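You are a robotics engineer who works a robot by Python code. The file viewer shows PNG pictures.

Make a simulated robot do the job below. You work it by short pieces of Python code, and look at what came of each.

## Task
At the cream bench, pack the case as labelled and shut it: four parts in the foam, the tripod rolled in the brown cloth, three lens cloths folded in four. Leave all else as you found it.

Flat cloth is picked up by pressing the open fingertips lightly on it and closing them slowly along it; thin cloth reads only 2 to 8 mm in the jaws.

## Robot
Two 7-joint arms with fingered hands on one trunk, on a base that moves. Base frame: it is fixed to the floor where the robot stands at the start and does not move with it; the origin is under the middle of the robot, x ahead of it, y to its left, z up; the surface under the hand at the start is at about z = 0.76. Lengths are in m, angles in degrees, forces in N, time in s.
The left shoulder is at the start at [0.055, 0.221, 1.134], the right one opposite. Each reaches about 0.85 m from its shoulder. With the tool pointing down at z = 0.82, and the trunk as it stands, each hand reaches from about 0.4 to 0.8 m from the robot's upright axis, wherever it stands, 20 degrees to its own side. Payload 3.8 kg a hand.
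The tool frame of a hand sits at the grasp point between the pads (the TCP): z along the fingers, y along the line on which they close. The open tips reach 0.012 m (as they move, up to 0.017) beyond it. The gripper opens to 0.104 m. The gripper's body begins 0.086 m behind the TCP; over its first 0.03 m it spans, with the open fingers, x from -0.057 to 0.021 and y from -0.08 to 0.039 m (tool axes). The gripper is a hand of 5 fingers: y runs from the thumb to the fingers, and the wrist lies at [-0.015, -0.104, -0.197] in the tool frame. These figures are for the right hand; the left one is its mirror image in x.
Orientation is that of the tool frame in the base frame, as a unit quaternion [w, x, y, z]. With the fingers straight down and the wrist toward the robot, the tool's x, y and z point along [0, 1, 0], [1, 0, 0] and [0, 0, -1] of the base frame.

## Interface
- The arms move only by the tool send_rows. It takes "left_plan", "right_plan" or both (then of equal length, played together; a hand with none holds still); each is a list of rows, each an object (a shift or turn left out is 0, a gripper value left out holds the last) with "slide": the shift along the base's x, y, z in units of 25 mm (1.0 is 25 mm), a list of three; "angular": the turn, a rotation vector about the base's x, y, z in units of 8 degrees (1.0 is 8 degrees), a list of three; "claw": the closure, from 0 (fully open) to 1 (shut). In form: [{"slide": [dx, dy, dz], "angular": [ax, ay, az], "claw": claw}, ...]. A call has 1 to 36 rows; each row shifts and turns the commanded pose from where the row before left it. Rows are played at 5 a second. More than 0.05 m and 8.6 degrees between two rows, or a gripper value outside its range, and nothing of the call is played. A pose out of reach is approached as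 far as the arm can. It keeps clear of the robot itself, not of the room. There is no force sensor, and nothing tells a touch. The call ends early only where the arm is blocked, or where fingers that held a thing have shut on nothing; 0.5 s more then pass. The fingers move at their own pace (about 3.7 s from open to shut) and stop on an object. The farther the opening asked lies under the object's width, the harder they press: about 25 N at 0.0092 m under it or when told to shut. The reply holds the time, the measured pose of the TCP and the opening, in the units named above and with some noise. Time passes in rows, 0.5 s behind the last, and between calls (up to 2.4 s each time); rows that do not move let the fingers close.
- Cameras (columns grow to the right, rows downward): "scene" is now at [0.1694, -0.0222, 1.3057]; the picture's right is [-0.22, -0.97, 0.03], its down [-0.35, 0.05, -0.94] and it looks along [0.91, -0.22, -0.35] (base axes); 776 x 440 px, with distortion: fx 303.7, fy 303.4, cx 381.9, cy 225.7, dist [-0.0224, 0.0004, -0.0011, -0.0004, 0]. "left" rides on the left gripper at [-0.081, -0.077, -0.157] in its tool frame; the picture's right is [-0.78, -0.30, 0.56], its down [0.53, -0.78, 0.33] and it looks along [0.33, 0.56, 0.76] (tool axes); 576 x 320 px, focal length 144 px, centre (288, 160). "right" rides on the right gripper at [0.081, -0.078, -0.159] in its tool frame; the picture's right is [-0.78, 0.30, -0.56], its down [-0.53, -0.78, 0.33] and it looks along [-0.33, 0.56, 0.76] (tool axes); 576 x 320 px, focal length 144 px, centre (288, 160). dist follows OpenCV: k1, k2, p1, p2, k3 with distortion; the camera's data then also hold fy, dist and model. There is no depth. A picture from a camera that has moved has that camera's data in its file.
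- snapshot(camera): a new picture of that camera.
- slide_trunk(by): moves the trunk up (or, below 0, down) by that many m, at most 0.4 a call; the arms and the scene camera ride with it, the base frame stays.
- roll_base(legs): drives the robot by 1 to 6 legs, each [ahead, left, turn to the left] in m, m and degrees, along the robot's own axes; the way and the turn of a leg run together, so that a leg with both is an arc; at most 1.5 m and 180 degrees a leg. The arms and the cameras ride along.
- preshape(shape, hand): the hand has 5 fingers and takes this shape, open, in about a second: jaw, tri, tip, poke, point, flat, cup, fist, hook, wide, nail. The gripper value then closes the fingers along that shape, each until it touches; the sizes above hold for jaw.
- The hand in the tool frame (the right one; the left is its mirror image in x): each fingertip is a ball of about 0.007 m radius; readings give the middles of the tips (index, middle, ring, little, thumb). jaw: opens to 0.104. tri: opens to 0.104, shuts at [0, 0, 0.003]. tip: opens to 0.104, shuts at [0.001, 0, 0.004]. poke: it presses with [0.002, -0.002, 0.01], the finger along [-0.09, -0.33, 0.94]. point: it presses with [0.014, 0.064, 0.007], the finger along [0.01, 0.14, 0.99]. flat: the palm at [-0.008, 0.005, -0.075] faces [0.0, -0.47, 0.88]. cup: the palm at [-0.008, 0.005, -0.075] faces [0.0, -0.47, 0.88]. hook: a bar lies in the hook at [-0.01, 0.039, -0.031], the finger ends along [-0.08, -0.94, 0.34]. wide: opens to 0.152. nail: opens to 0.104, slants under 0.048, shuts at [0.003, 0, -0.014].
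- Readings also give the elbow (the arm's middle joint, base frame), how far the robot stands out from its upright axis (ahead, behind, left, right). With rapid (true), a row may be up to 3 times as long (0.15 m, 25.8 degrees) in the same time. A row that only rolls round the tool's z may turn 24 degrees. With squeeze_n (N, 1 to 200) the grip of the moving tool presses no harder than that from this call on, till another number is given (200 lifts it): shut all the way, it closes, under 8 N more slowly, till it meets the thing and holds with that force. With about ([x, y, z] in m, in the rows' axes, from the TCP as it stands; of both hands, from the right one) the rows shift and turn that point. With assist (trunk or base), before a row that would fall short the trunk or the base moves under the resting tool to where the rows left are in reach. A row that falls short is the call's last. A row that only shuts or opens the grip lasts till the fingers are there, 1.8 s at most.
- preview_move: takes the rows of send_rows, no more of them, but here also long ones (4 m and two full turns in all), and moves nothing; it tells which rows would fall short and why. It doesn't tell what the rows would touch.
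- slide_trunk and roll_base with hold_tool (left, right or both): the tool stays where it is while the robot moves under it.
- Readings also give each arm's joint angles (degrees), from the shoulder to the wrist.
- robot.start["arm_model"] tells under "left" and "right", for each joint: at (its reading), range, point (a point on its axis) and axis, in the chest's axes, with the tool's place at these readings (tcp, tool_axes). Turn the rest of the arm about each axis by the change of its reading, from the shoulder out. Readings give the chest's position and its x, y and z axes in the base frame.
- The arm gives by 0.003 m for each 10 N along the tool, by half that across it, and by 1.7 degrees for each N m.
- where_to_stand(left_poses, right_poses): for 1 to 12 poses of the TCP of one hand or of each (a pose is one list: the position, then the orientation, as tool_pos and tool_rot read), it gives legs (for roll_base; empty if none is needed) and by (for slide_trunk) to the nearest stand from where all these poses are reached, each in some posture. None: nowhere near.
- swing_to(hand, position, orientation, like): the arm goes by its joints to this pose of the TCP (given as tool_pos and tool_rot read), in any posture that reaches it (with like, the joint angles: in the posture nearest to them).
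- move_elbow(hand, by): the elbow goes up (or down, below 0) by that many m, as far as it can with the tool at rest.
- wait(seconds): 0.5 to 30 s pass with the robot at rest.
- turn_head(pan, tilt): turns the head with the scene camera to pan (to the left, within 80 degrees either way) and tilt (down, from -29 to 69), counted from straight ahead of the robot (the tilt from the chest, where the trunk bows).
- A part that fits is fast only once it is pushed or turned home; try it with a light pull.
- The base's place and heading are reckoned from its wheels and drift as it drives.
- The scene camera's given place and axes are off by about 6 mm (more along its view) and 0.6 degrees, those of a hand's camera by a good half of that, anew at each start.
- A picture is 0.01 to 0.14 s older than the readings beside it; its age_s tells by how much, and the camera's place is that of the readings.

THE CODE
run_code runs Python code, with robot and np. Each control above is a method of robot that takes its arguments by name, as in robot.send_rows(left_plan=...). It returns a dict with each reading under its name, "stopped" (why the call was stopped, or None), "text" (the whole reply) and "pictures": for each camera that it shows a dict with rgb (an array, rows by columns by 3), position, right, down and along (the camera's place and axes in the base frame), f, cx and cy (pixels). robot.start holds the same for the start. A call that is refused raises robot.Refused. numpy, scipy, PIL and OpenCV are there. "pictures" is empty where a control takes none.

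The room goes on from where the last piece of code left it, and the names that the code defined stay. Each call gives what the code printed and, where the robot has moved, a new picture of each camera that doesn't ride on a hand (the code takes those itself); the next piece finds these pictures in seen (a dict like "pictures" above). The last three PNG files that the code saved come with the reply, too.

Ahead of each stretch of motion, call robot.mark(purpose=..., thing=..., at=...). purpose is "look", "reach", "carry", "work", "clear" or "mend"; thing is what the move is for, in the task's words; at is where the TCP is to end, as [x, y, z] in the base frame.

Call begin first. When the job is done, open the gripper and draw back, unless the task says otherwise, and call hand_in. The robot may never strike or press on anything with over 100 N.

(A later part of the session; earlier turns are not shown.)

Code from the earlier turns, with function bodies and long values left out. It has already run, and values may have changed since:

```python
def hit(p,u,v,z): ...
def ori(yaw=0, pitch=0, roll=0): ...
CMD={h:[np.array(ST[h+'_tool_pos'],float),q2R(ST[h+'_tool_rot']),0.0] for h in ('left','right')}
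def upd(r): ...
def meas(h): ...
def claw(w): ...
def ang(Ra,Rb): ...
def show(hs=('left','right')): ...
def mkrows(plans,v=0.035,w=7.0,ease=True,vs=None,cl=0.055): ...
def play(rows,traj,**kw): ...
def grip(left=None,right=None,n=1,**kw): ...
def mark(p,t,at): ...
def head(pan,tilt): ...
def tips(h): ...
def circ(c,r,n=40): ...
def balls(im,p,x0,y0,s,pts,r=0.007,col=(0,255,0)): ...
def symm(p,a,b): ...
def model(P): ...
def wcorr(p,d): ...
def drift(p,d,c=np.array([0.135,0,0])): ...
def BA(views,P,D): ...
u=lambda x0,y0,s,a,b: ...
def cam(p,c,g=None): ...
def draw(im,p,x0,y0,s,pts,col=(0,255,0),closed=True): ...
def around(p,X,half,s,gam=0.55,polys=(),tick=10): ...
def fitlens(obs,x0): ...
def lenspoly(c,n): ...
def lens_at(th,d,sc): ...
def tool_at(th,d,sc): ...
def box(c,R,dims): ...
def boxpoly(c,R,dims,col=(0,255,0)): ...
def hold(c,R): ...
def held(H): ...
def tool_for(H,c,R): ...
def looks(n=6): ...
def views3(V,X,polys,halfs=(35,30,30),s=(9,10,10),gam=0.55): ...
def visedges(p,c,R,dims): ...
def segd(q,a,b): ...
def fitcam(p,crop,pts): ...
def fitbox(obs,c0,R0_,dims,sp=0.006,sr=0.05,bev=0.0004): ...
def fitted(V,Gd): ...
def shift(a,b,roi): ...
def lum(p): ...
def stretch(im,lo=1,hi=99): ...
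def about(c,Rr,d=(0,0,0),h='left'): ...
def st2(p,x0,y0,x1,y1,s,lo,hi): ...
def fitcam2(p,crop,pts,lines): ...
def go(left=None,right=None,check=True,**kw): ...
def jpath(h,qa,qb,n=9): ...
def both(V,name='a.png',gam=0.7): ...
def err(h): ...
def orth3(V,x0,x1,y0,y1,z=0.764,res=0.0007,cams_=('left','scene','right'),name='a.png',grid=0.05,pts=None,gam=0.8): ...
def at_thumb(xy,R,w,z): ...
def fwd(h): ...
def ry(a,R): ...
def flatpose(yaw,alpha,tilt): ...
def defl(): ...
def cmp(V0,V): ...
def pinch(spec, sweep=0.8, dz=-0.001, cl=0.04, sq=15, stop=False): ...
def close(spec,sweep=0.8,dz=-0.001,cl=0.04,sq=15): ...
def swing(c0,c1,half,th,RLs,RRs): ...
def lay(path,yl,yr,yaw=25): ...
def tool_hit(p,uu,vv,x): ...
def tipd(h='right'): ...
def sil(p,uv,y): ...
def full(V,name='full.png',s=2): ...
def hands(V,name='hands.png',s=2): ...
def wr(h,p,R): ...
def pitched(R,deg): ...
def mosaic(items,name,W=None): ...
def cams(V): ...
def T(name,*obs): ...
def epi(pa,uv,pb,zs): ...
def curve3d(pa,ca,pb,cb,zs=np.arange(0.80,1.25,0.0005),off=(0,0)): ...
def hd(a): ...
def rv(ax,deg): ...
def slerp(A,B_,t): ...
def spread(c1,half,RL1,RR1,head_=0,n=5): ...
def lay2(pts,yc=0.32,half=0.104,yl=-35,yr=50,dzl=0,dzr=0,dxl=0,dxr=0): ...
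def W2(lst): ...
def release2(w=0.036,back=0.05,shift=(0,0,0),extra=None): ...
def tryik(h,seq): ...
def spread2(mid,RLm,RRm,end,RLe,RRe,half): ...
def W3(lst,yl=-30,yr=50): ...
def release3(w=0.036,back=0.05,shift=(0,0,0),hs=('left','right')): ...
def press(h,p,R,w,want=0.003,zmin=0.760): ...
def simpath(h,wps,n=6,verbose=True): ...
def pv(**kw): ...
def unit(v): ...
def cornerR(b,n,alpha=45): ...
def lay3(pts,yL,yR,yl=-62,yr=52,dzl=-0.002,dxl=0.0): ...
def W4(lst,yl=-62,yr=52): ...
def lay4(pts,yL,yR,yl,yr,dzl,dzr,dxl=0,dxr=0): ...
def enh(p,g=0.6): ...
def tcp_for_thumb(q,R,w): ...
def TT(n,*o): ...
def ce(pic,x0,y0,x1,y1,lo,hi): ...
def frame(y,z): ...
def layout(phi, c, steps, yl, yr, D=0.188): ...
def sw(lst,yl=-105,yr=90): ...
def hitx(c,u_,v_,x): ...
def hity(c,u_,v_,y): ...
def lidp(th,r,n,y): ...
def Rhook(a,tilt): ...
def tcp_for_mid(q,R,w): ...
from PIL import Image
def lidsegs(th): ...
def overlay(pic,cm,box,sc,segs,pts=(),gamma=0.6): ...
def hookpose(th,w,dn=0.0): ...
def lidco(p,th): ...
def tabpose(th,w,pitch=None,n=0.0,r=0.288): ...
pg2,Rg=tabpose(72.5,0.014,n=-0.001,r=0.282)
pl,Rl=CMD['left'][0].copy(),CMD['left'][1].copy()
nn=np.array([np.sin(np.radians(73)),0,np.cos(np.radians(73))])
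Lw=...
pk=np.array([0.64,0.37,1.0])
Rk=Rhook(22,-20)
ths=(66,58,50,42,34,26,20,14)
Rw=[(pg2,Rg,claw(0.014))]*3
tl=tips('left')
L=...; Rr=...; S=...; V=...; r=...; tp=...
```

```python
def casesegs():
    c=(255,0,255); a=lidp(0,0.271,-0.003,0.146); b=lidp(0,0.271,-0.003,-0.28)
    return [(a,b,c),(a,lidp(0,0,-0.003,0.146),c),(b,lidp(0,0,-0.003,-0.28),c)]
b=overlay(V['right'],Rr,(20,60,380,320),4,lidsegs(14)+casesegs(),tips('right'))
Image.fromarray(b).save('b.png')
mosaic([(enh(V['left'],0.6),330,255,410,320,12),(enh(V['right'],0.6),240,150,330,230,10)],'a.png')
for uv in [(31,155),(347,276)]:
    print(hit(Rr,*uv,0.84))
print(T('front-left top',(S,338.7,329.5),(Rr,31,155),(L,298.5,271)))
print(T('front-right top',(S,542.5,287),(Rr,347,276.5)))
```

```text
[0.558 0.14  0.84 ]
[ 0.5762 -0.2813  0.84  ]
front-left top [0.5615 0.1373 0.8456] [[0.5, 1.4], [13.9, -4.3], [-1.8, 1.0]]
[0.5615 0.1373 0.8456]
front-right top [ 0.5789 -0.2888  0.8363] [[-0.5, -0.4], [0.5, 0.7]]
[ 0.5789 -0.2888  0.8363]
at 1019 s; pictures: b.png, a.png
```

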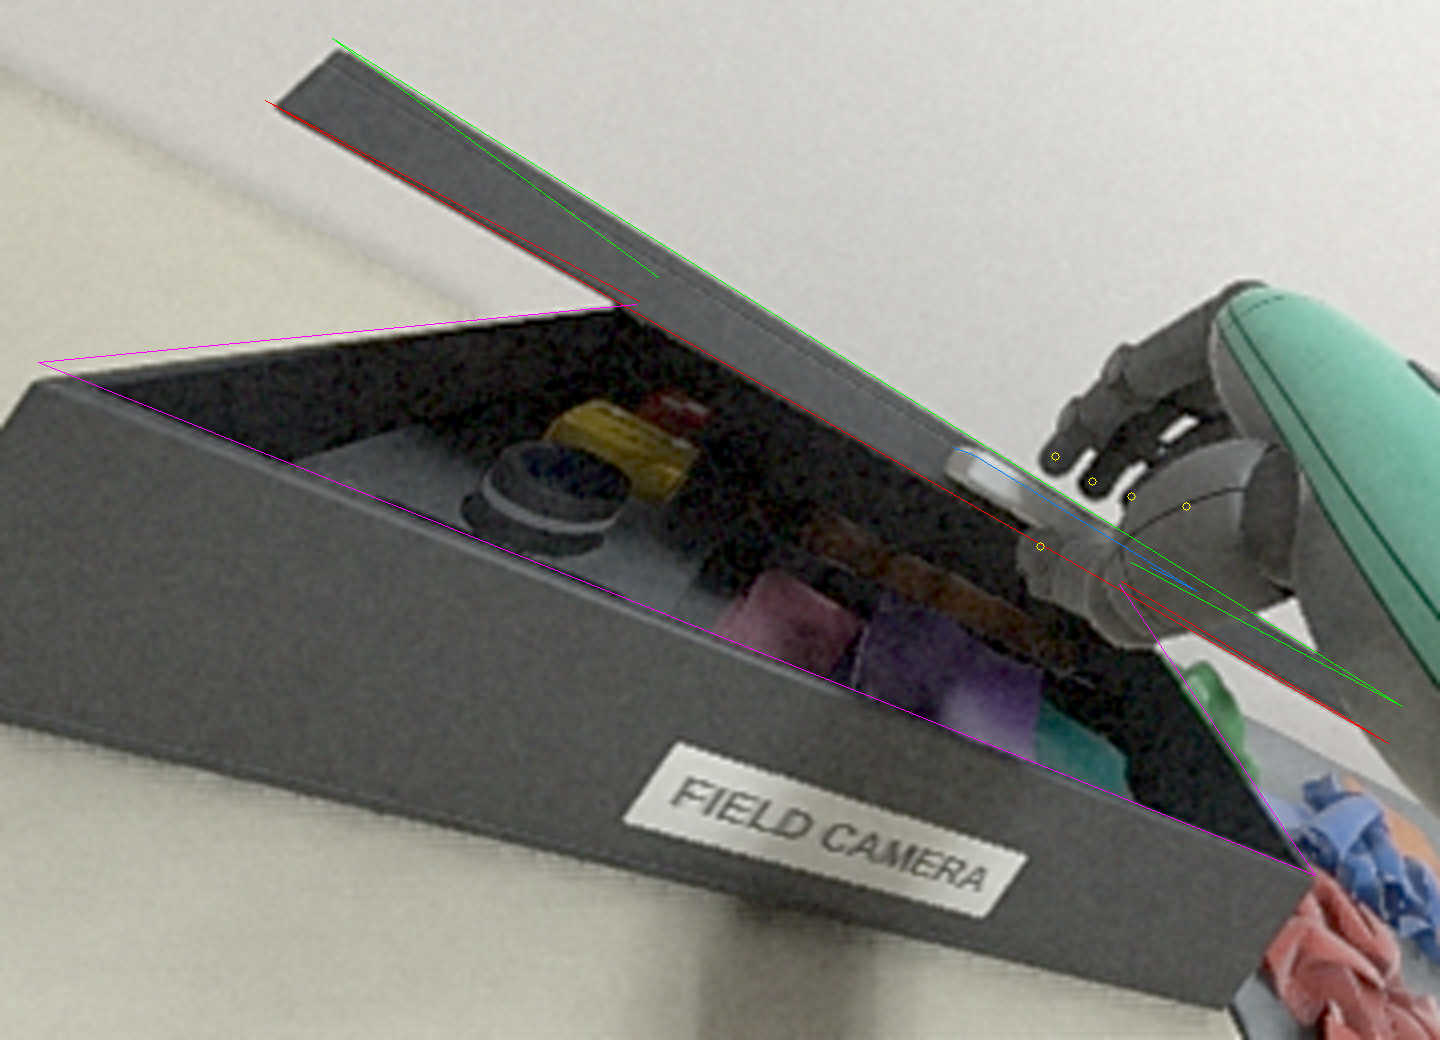

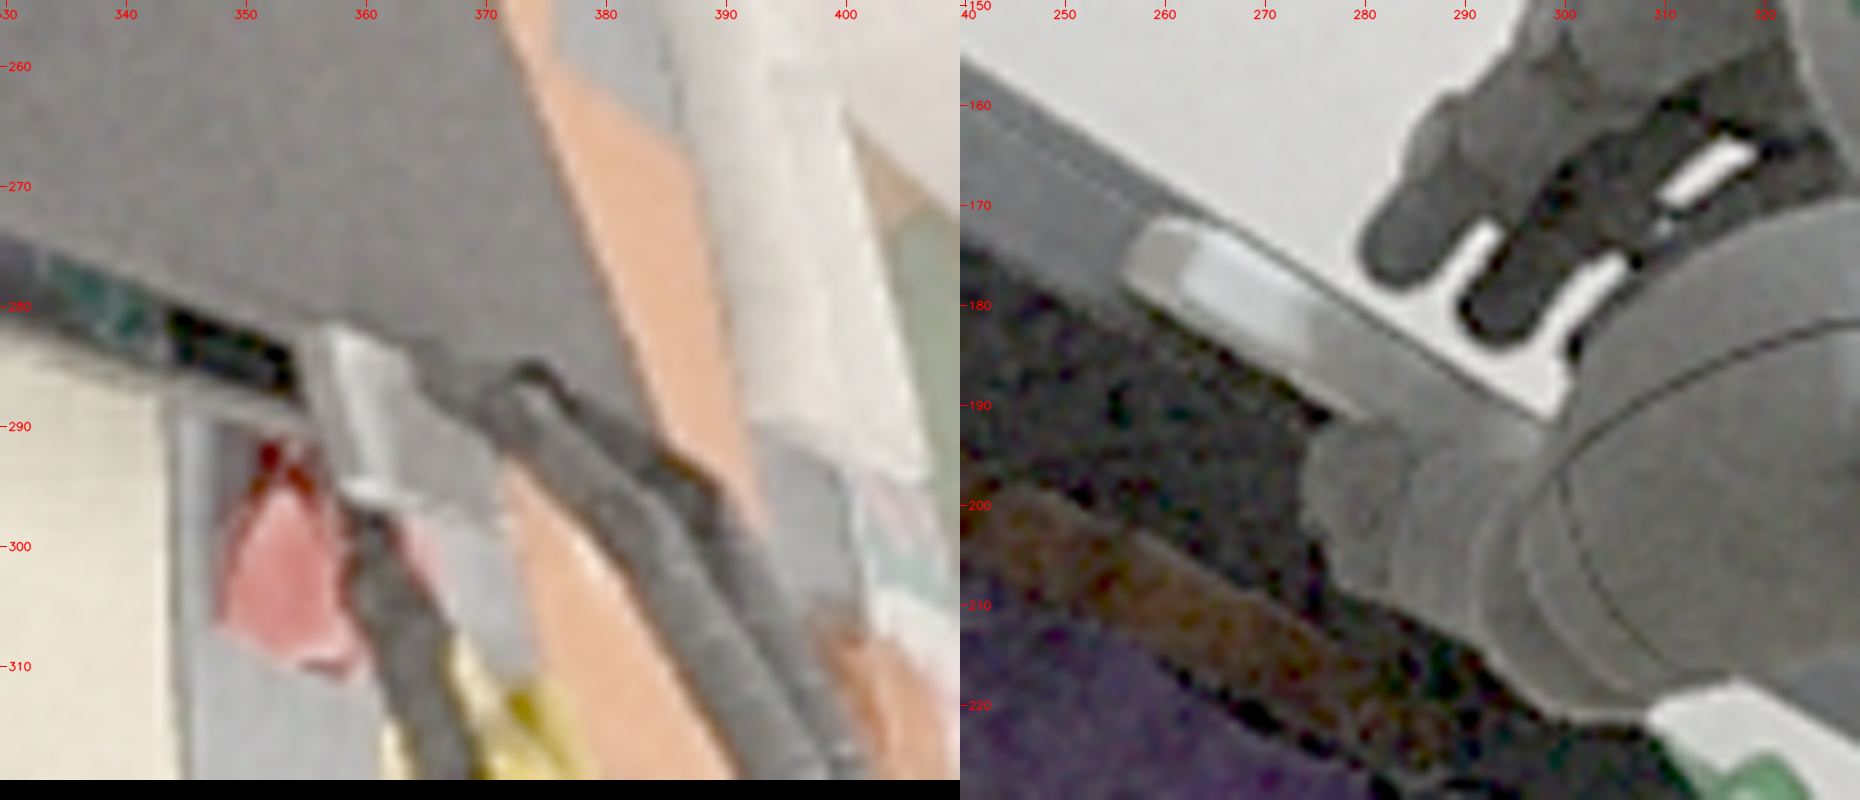

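```python
fin=[]
for th in (8,3,-1.0):
    p,R=tabpose(th,0.018,n=0.0,r=0.286); fin.append((p,R,claw(0.018)))
mark('work','lid of the case',fin[-1][0].tolist())
r=go(right=fin,vs=[0.012,0.009,0.006])
show(['right']); tp=tips('right'); print(np.array([lidco(t,0) for t in tp]))
V=looks(1); S,L,Rr=cams(V)
b=overlay(V['right'],Rr,(20,40,400,320),4,[],[])
Image.fromarray(b).save('b.png')
mosaic([(enh(V['left'],0.6),265,165,400,320,6),(enh(V['scene'],0.6),300,220,560,370,4)],'a.png')
```

```text
t 1021.7 stopped None
right [ 0.5578 -0.0624  0.8542] err [ 0.3 -0.4  0.4] ang 0.9 open 0.0172 q [53.6, 75.8, -95.6, 122.9, -63.8, -69.1, 127.9] elb [0.1841, -0.2981, 1.0598]
[[ 0.2687  0.0226 -0.0559]
 [ 0.2688  0.0229 -0.0732]
 [ 0.2725  0.0252 -0.0885]
 [ 0.282   0.033  -0.1042]
 [ 0.2857 -0.0054 -0.0624]]
at 1022 s; pictures: scene, b.png, a.png
```

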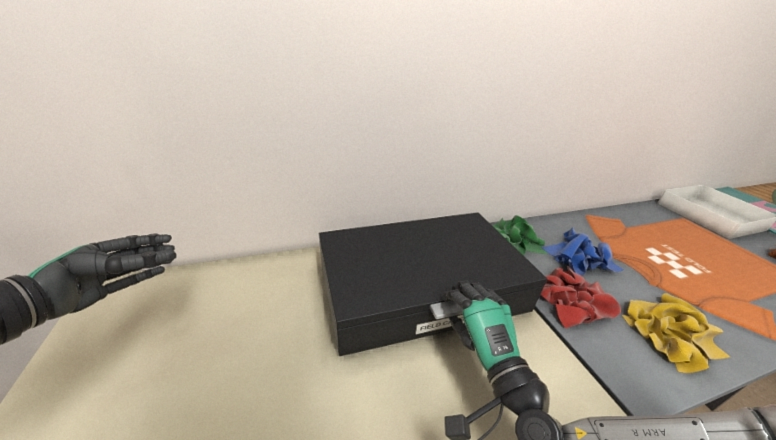

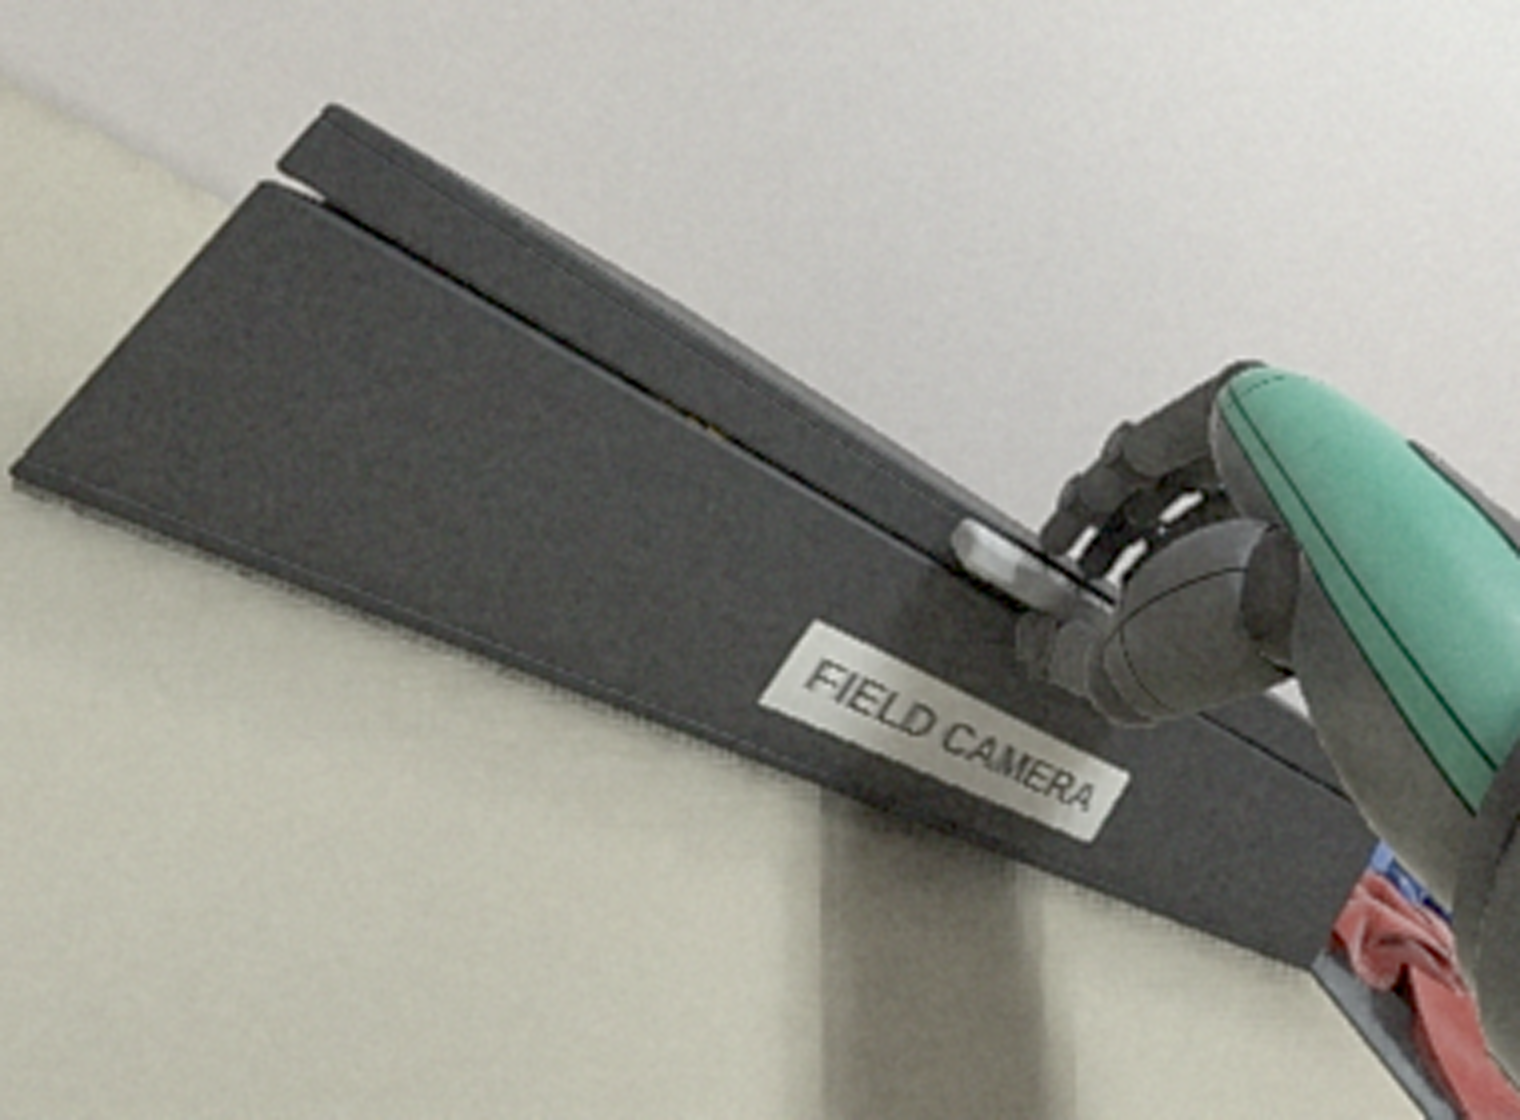

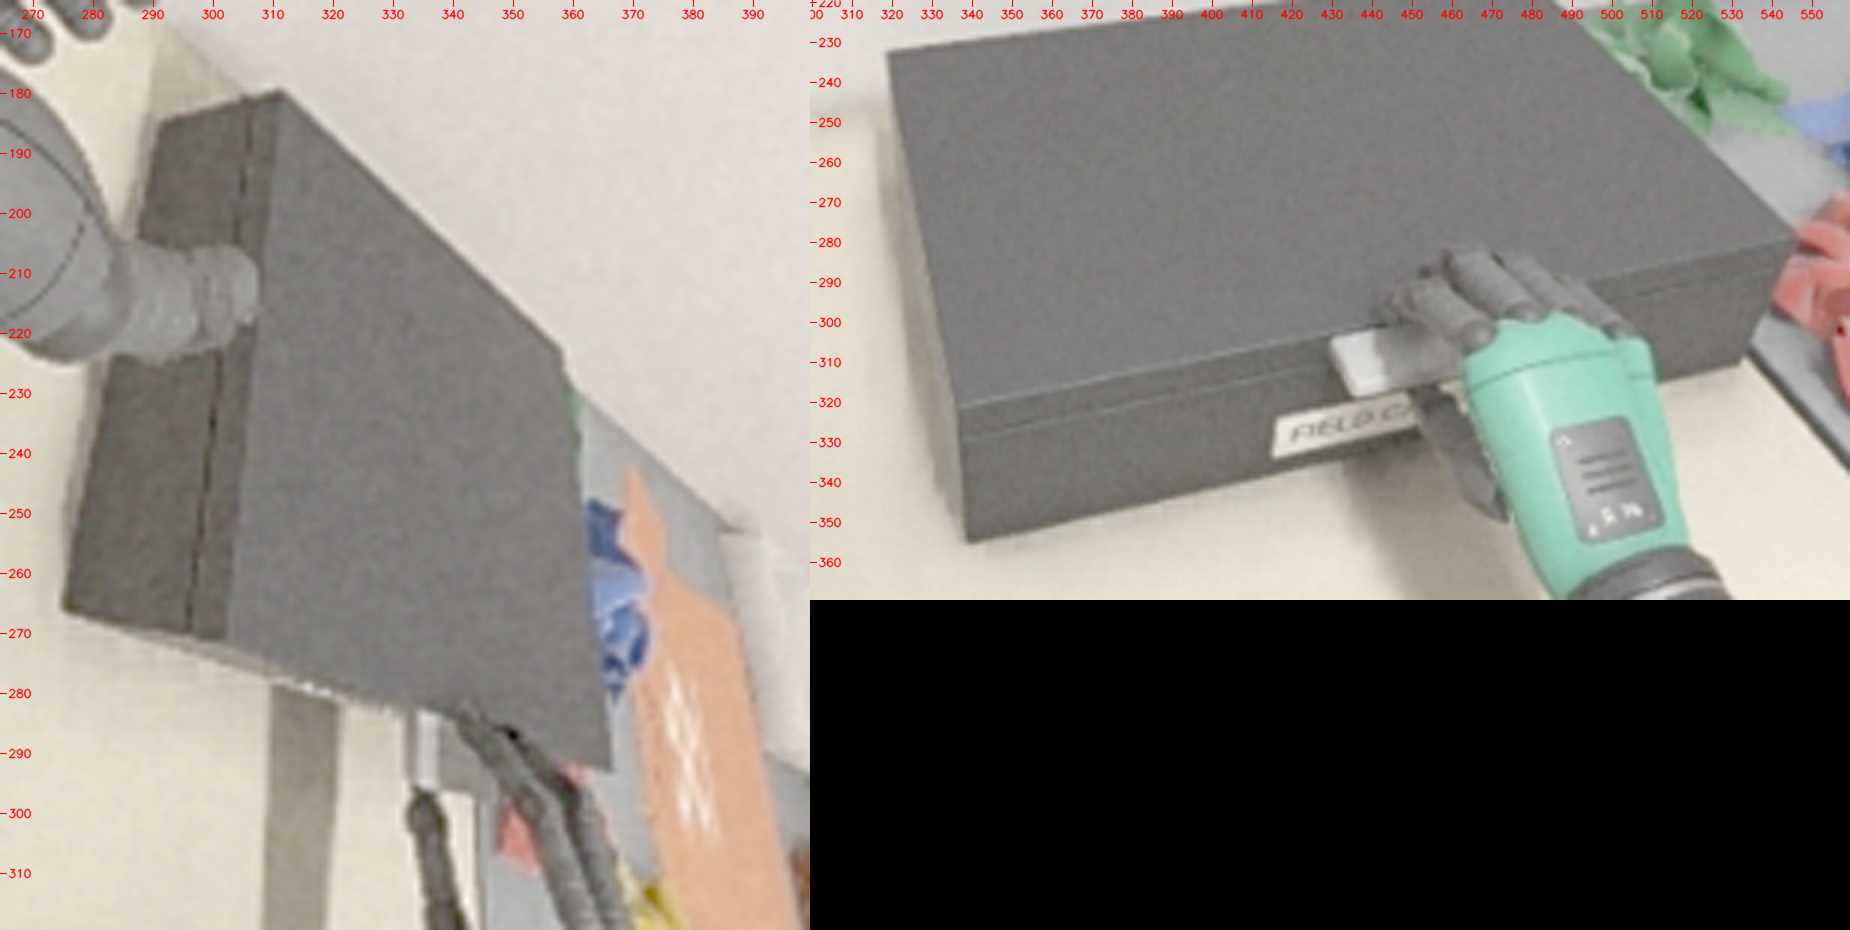

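```python
V0=V
pp=fin[-1][0]+np.array([0.001,0,-0.0045])
mark('work','lid of the case',pp.tolist())
r=go(right=[(pp,fin[-1][1],claw(0.018))],v=0.002)
show(['right']); tp=tips('right'); print(np.array([lidco(t,0) for t in tp]))
V=looks(1); S,L,Rr=cams(V)
mosaic([(enh(V0['right'],0.6),70,50,170,140,9),(enh(V['right'],0.6),70,50,170,140,9)],'a.png')
mosaic([(enh(V0['right'],0.6),240,140,340,230,9),(enh(V['right'],0.6),240,140,340,230,9)],'b.png')
mosaic([(enh(V0['left'],0.6),270,170,330,280,8),(enh(V['left'],0.6),270,170,330,280,8)],'c.png')
```

```text
t 1023.0 stopped None
right [ 0.558  -0.0627  0.8521] err [-0.5 -0.7  2.8] ang 0.8 open 0.0175 q [53.3, 75.3, -95.6, 122.1, -64.4, -69.3, 128.4] elb [0.1859, -0.297, 1.0581]
[[ 0.2684  0.0218 -0.0569]
 [ 0.2677  0.0222 -0.0732]
 [ 0.2723  0.0231 -0.0888]
 [ 0.2819  0.0309 -0.1045]
 [ 0.2856 -0.0065 -0.0629]]
at 1023 s; pictures: scene, a.png, b.png, c.png
```

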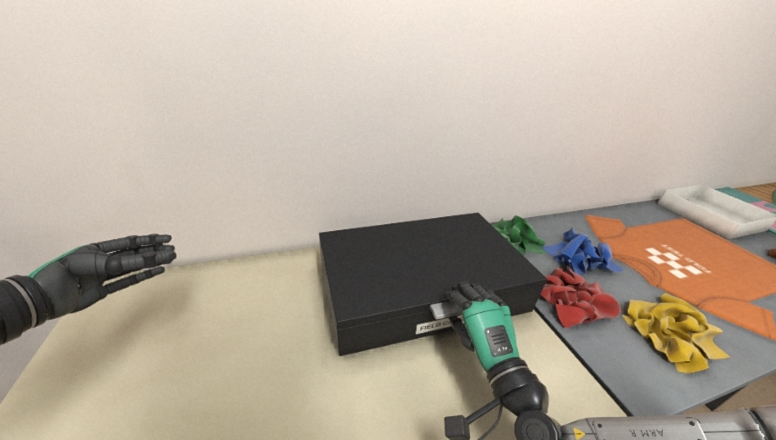

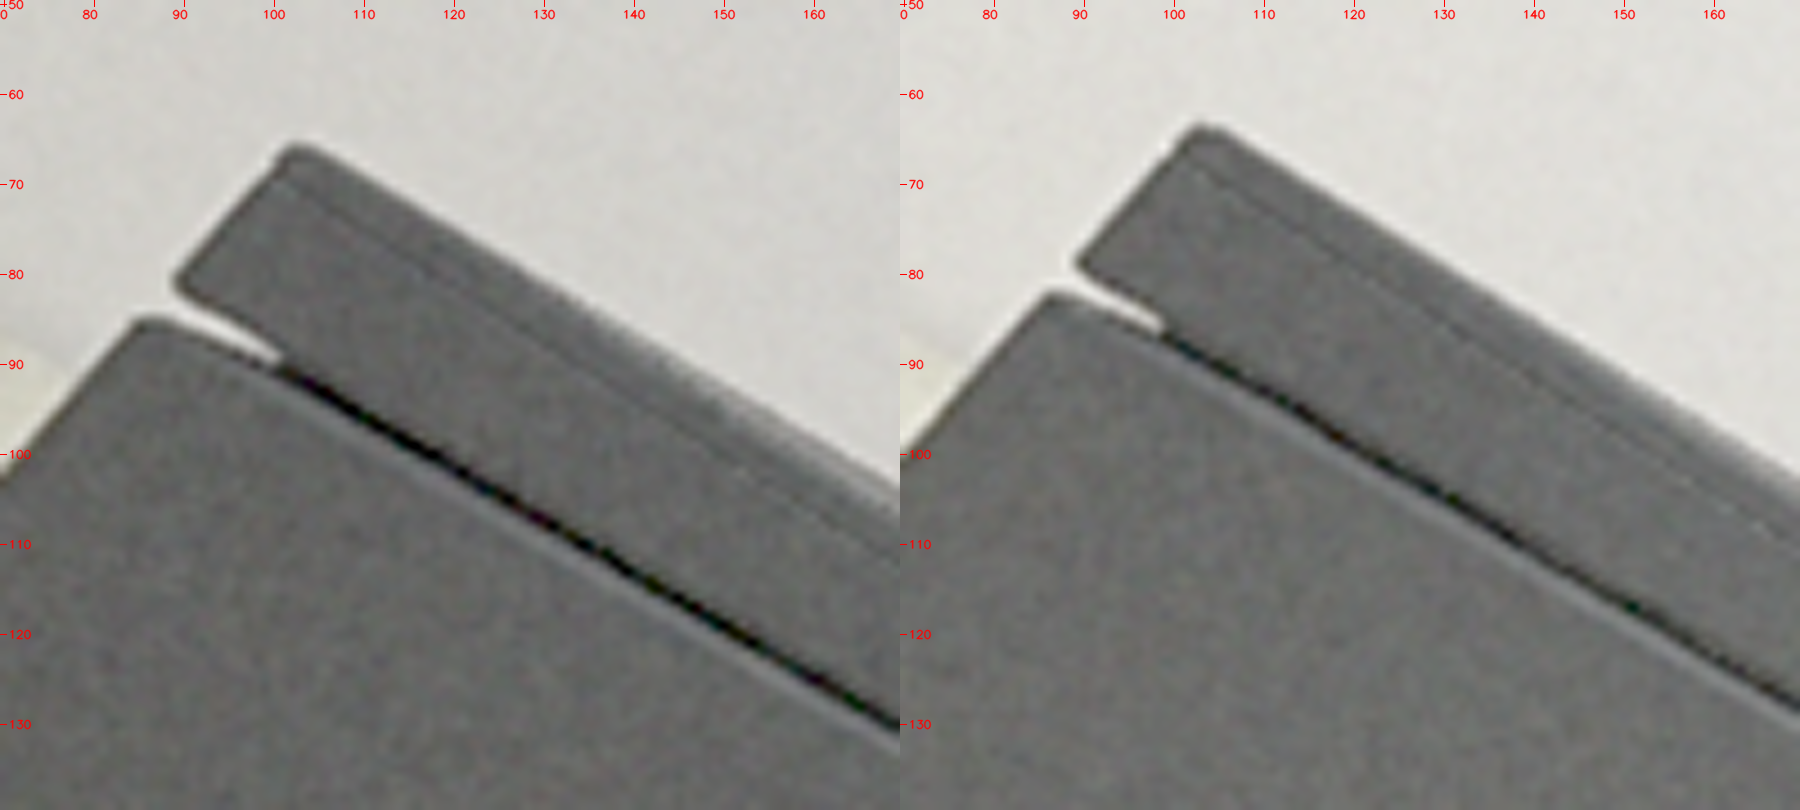

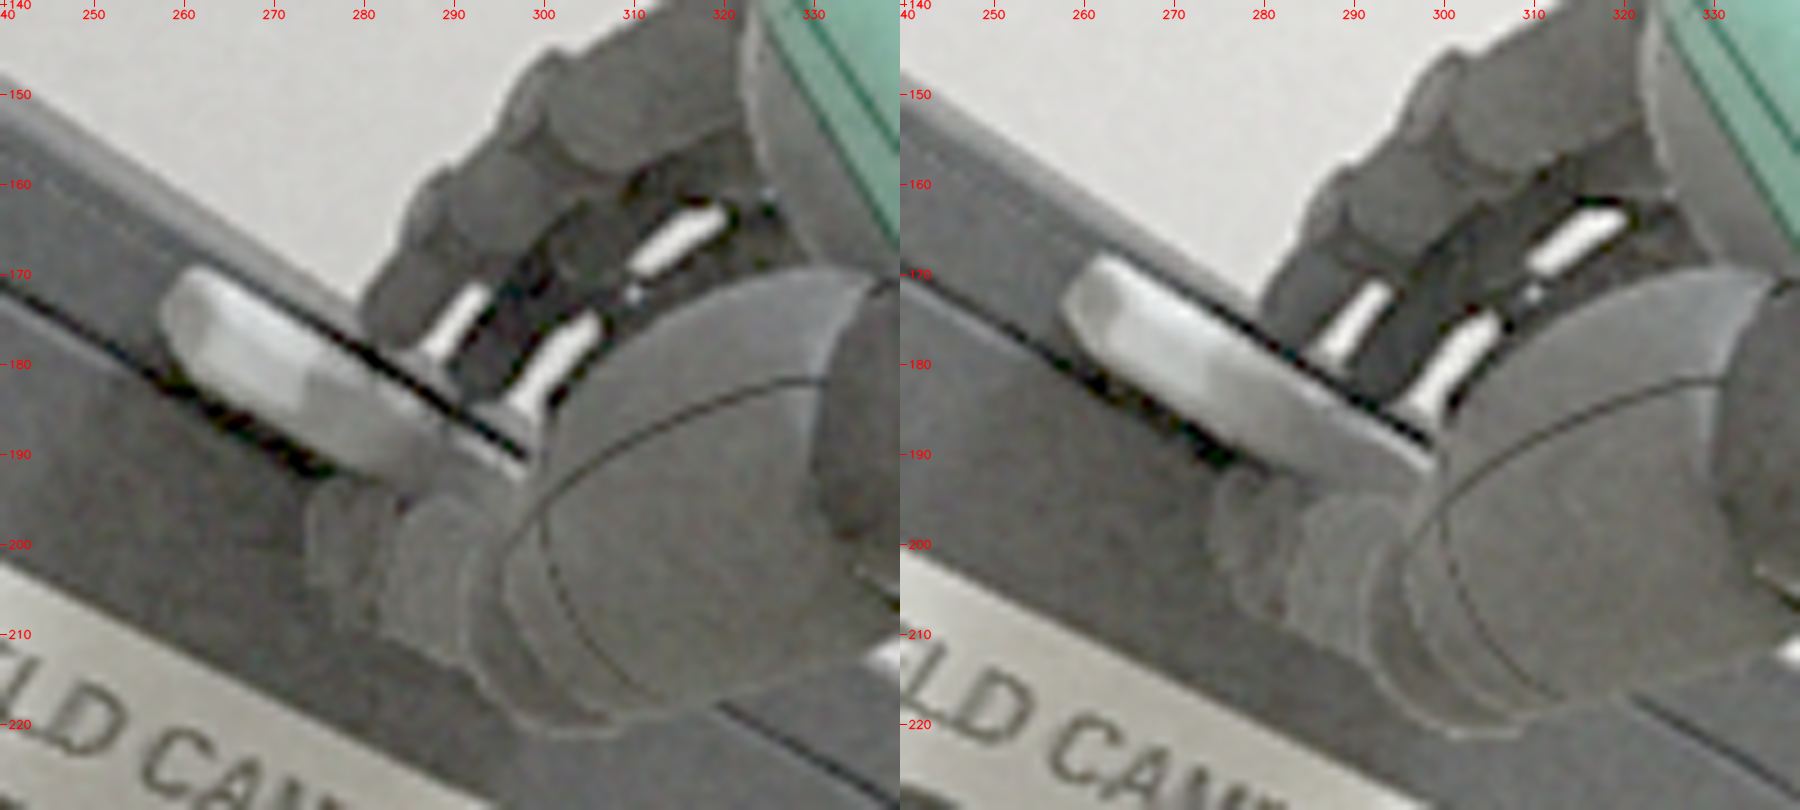

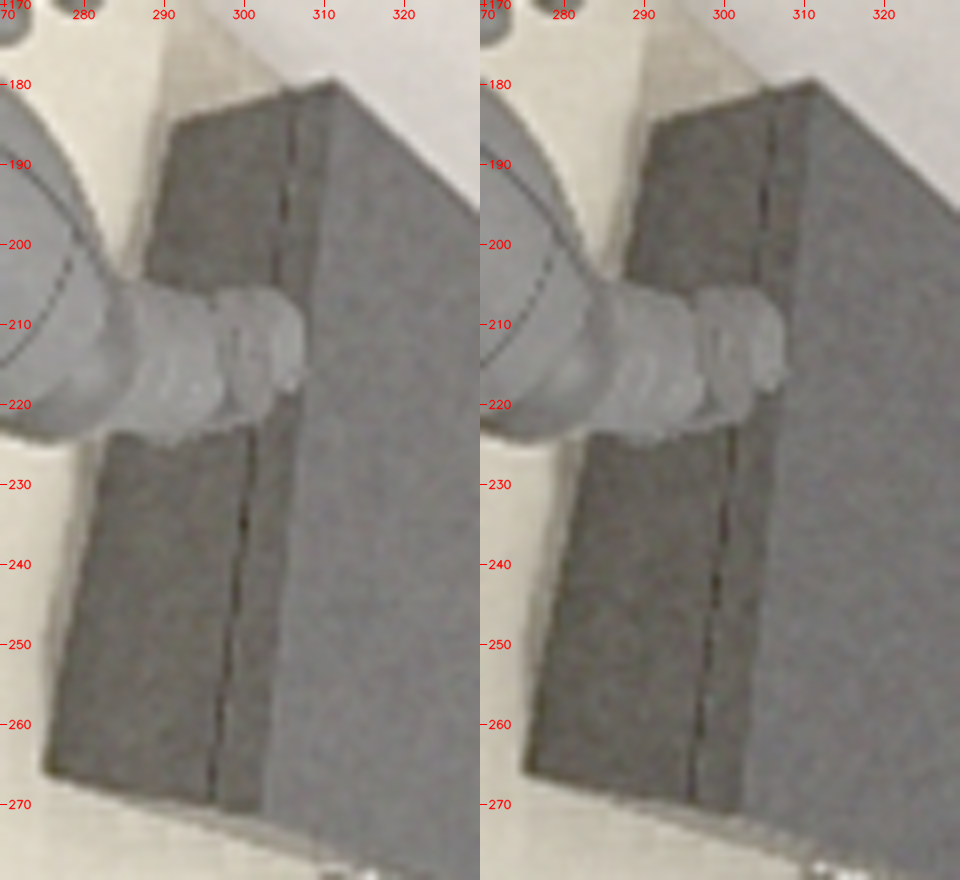

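```python
p0,Rf=fin[-1][0],fin[-1][1]
Rw=[(p0+np.array([-0.006,0,0.001]),Rf,claw(0.028)),(p0+np.array([-0.045,-0.002,0.003]),ori(0,56),claw(0.045)),(np.array([0.475,-0.10,0.91]),ori(-5,35),claw(0.075)),(np.array([0.455,-0.15,0.97]),ori(-12,18),0.0)]
pL,RL_=CMD['left'][0].copy(),CMD['left'][1].copy()
Lw=[(pL,RL_,claw(0.07)),(pL,RL_,claw(0.08)),(pL,RL_,claw(0.092)),(pL,RL_,0.0)]
print(pv(left=Lw,right=Rw,v=0.025))
simpath('right',[(a[0],a[1]) for a in Rw])
for p,R,c in Rw:
    w_=0.104*(1-c)
    print('thumb',p+R@np.array([0,-(w_/2+0.0075),0.003]),'index',p+R@np.array([0.006,(w_/2+0.0075),0.003]),'wrist',wr('right',p,R))
```

```text
right hand would fall short: row 9, 10, 11, 12, 13, 14, 15, 16, 17 (row 9: joint 4 at its end (1 is at the shoulder); short by 0.007 m and 2.0 degrees; the last pose is in reach with the trunk moved by 0.1 m; with assist the robot looks for a place from which the rows are in reach)
left 
[ 0.552 -0.062  0.855] [ 53.  76. -96. 123. -65. -71. 129.] 0.0 elb [ 0.18 -0.3   1.06]
[ 0.513 -0.064  0.857] [ 51.  82. -98. 131. -64. -71. 127.] 0.0 elb [ 0.16 -0.31  1.08]
[ 0.475 -0.1    0.91 ] [  1. 114. -38. 142. -39. -55. 139.] 3.9404 elb [ 0.15 -0.3   1.23]
[ 0.455 -0.15   0.97 ] [ 21. 145. -33. 142.  27. -17. 116.] 4.8509 elb [ 0.09 -0.2   1.36]
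thumb [ 0.5434 -0.062   0.8347] index [ 0.5649 -0.056   0.8719] wrist [ 0.3289 -0.077   0.8632]
thumb [ 0.4982 -0.064   0.8302] index [ 0.5318 -0.058   0.88  ] wrist [ 0.2911 -0.079   0.8807]
thumb [ 0.44   -0.0969  0.8817] index [ 0.514  -0.0974  0.9334] wrist [ 0.2763 -0.0977  1.0117]
thumb [ 0.4006 -0.1384  0.9488] index [ 0.5125 -0.1561  0.9855] wrist [ 0.2956 -0.1315  1.1252]
at 1023 s; pictures: scene
```

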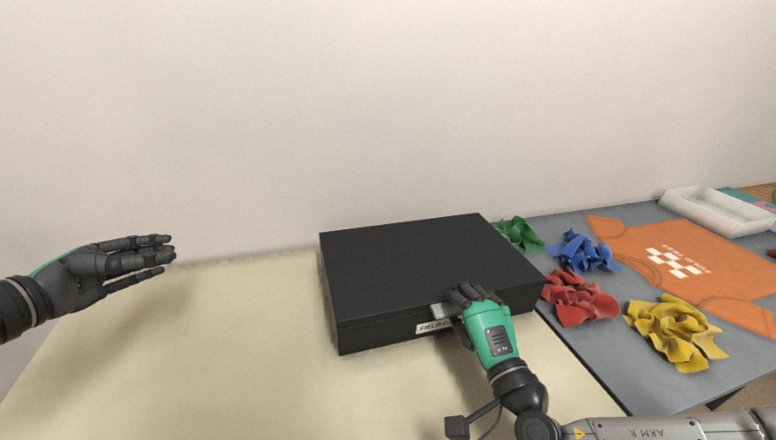

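```python
Rw=[(p0+np.array([-0.006,0,0.001]),Rf,claw(0.028)),(p0+np.array([-0.042,-0.008,0.004]),ori(2,57),claw(0.045)),(np.array([0.508,-0.135,0.925]),ori(16,42),claw(0.075)),(np.array([0.515,-0.20,1.01]),ori(20,28),0.0)]
txt=pv(left=Lw,right=Rw,v=0.025); print(txt)
simpath('right',[(a[0],a[1]) for a in Rw])
for p,R,c in Rw:
    w_=0.104*(1-c)
    print('thumb',p+R@np.array([0,-(w_/2+0.0075),0.003]),'index',p+R@np.array([0.006,(w_/2+0.0075),0.003]),'wrist',wr('right',p,R))
if 'every row is in reach' in txt:
    mark('clear','lid of the case',Rw[-1][0].tolist())
    r=go(left=Lw,right=Rw,v=0.025)
    show(['left','right'])
    V=looks(1); S,L,Rr=cams(V)
    hands(V); full(V)
    mosaic([(enh(V['left'],0.6),265,165,400,320,6),(enh(V['scene'],0.6),300,200,560,370,4)],'a.png')
```

```text
every row is in reach
left 
[ 0.552 -0.062  0.855] [ 53.  76. -96. 123. -65. -71. 129.] 0.0 elb [ 0.18 -0.3   1.06]
[ 0.516 -0.07   0.858] [ 51.  83. -98. 129. -67. -68. 131.] 0.0 elb [ 0.16 -0.31  1.08]
[ 0.508 -0.135  0.925] [ 59. 111. -85. 134. -76. -24. 157.] 0.0 elb [ 0.06 -0.31  1.19]
[ 0.515 -0.2    1.01 ] [100. 115. -90. 124. -68.  28. 156.] 0.0028 elb [ 0.02 -0.3   1.13]
thumb [ 0.5434 -0.062   0.8347] index [ 0.5649 -0.056   0.8719] wrist [ 0.3289 -0.077   0.8632]
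thumb [ 0.5017 -0.0705  0.831 ] index [ 0.5342 -0.0633  0.8813] wrist [ 0.2943 -0.0927  0.8779]
thumb [ 0.4778 -0.1437  0.8927] index [ 0.5404 -0.1195  0.9529] wrist [ 0.3111 -0.2071  1.0018]
thumb [ 0.467  -0.2175  0.9794] index [ 0.5636 -0.1759  1.0353] wrist [ 0.3469 -0.2771  1.1351]
t 1027.3 stopped None
left [0.6392 0.3701 0.9983] err [-0.8  0.1 -1.7] ang 0.3 open 0.103 q [54.6, 73.8, -56.7, 115.3, 52.4, -14.4, 124.6] elb [0.199, 0.6939, 1.0719]
right [ 0.5147 -0.2007  1.0114] err [-0.3 -0.7  1.4] ang 0.6 open 0.0991 q [100.2, 115.2, -90.1, 123.9, -68.6, 28.6, 156.0] elb [0.0179, -0.3, 1.1319]
at 1027 s; pictures: scene, hands.png, full.png, a.png
```

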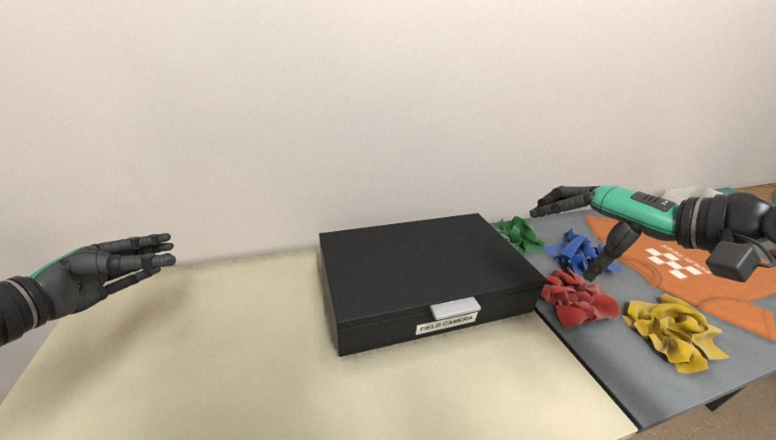

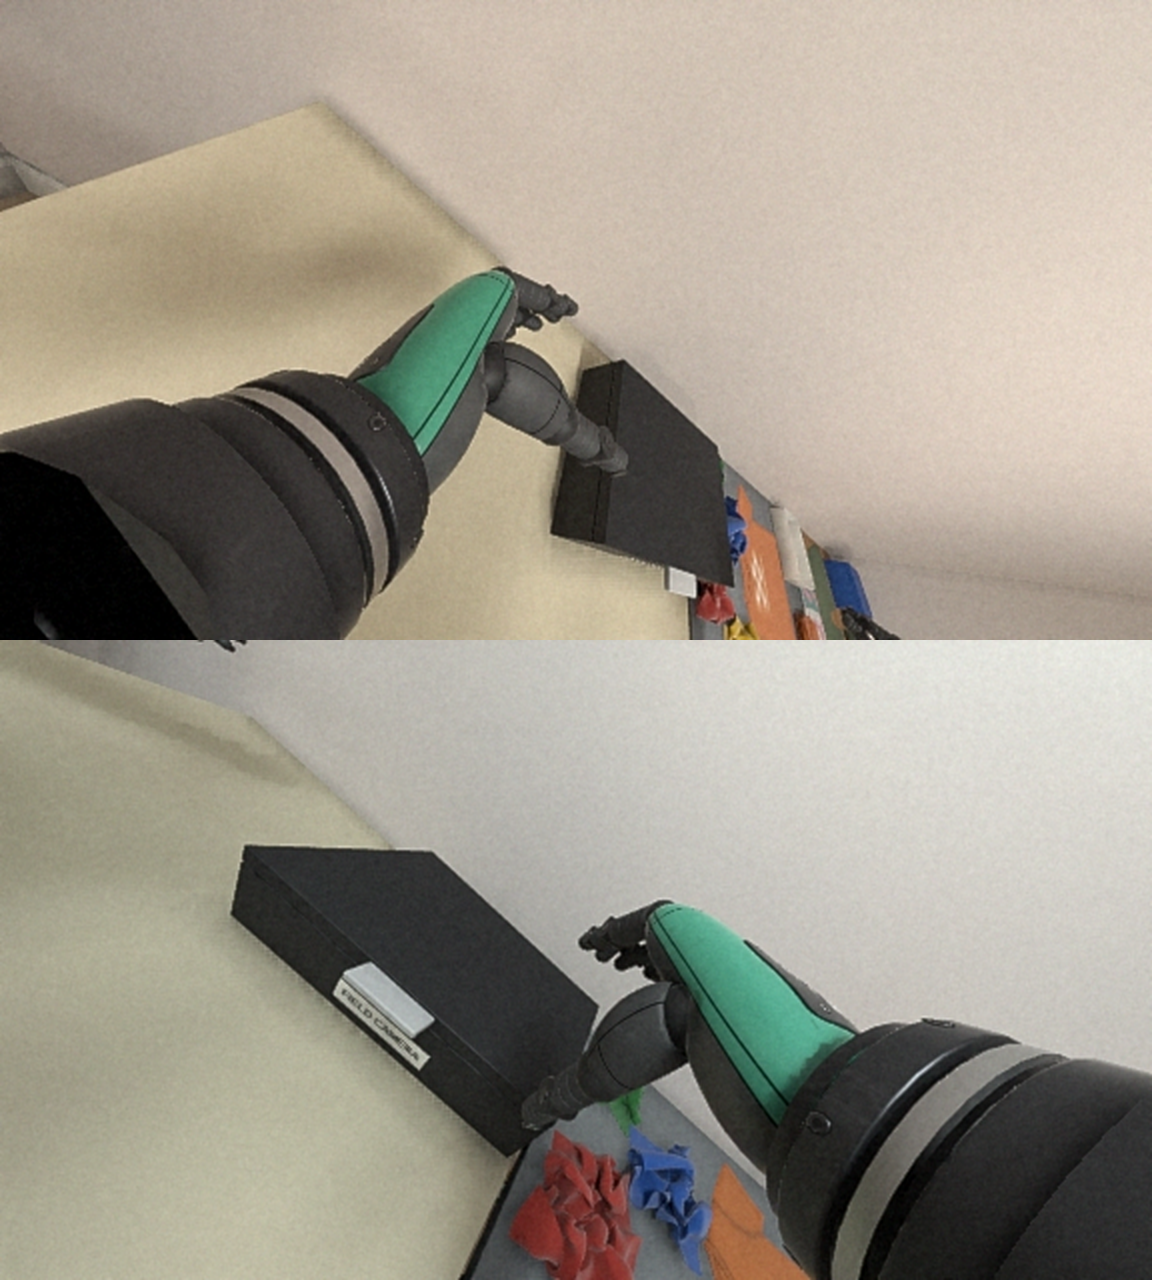

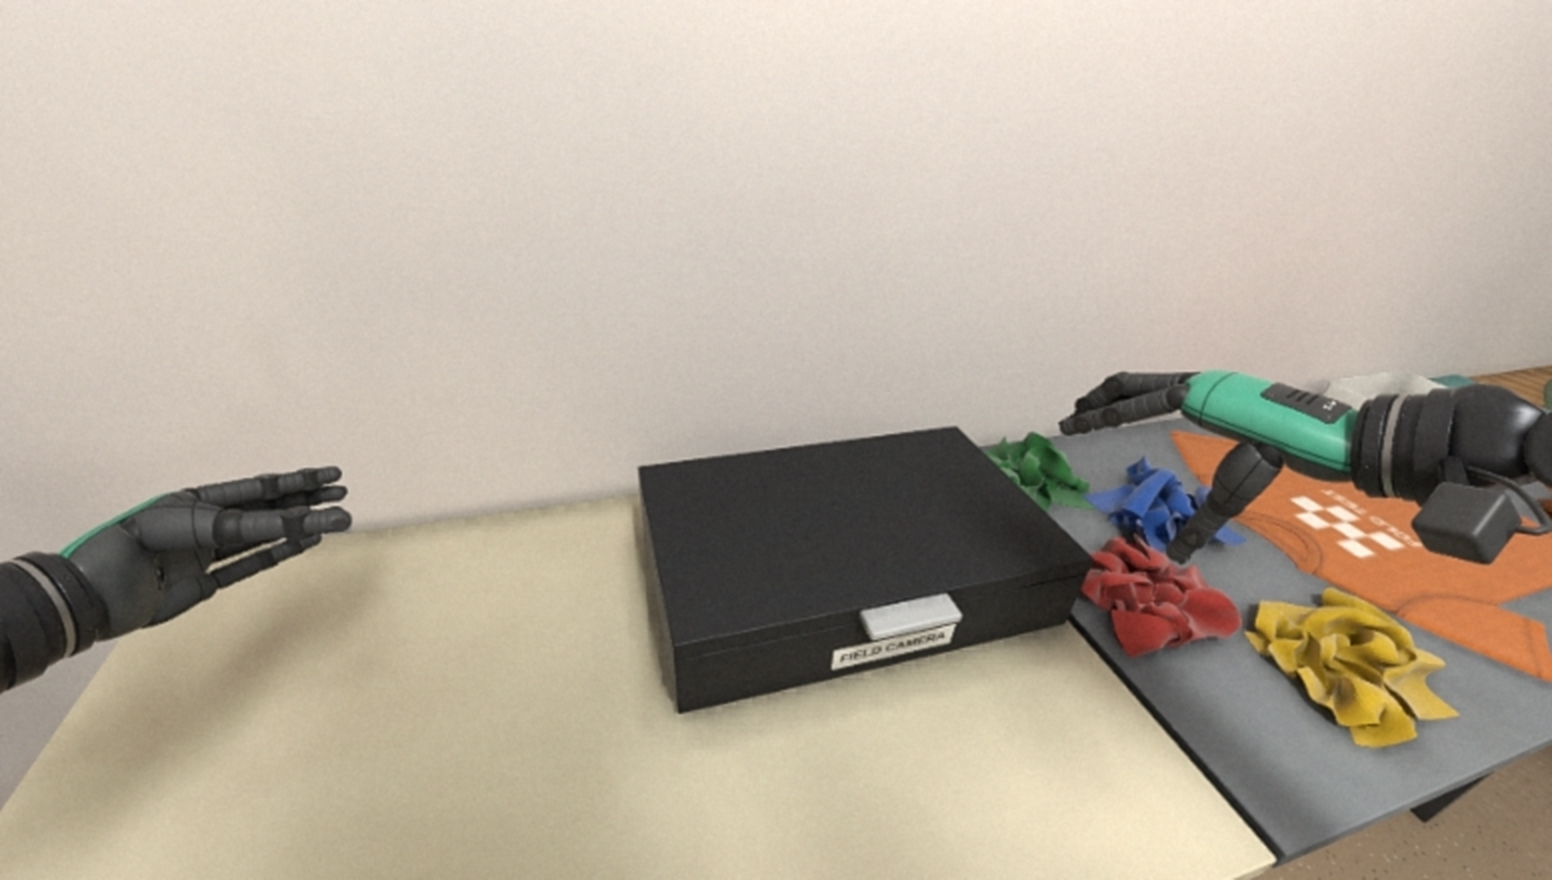

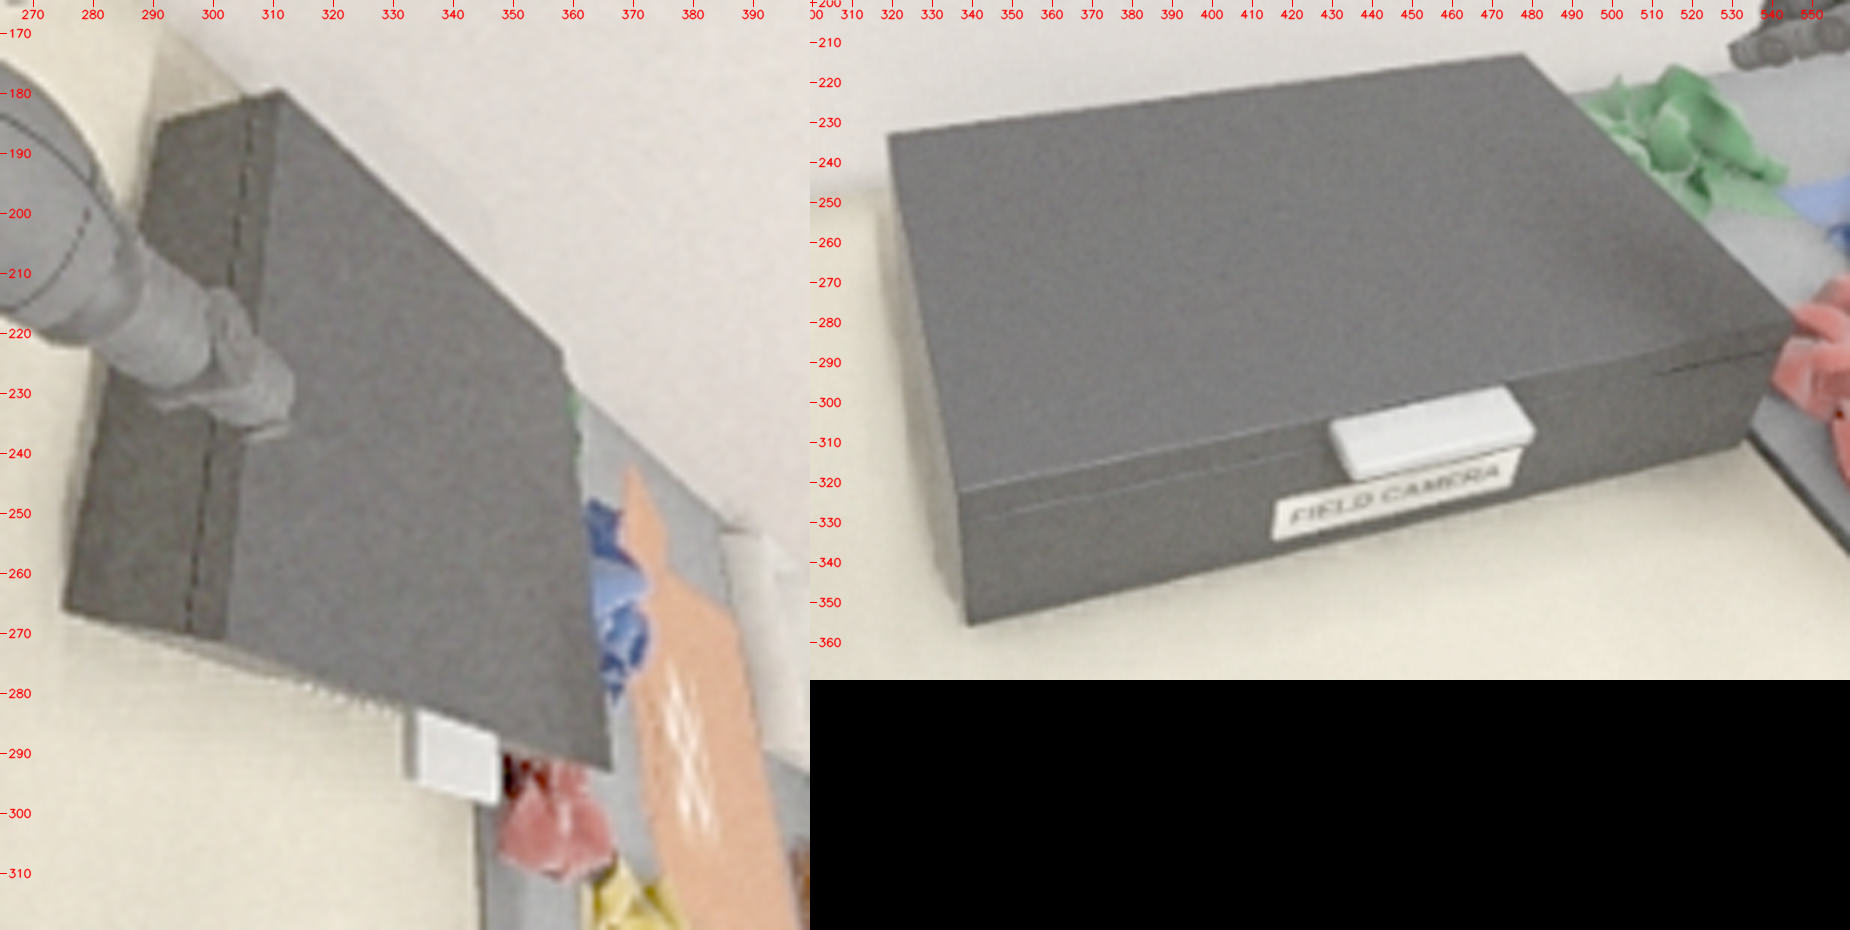

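Request:
hand_in()

```text
Handed in.
```

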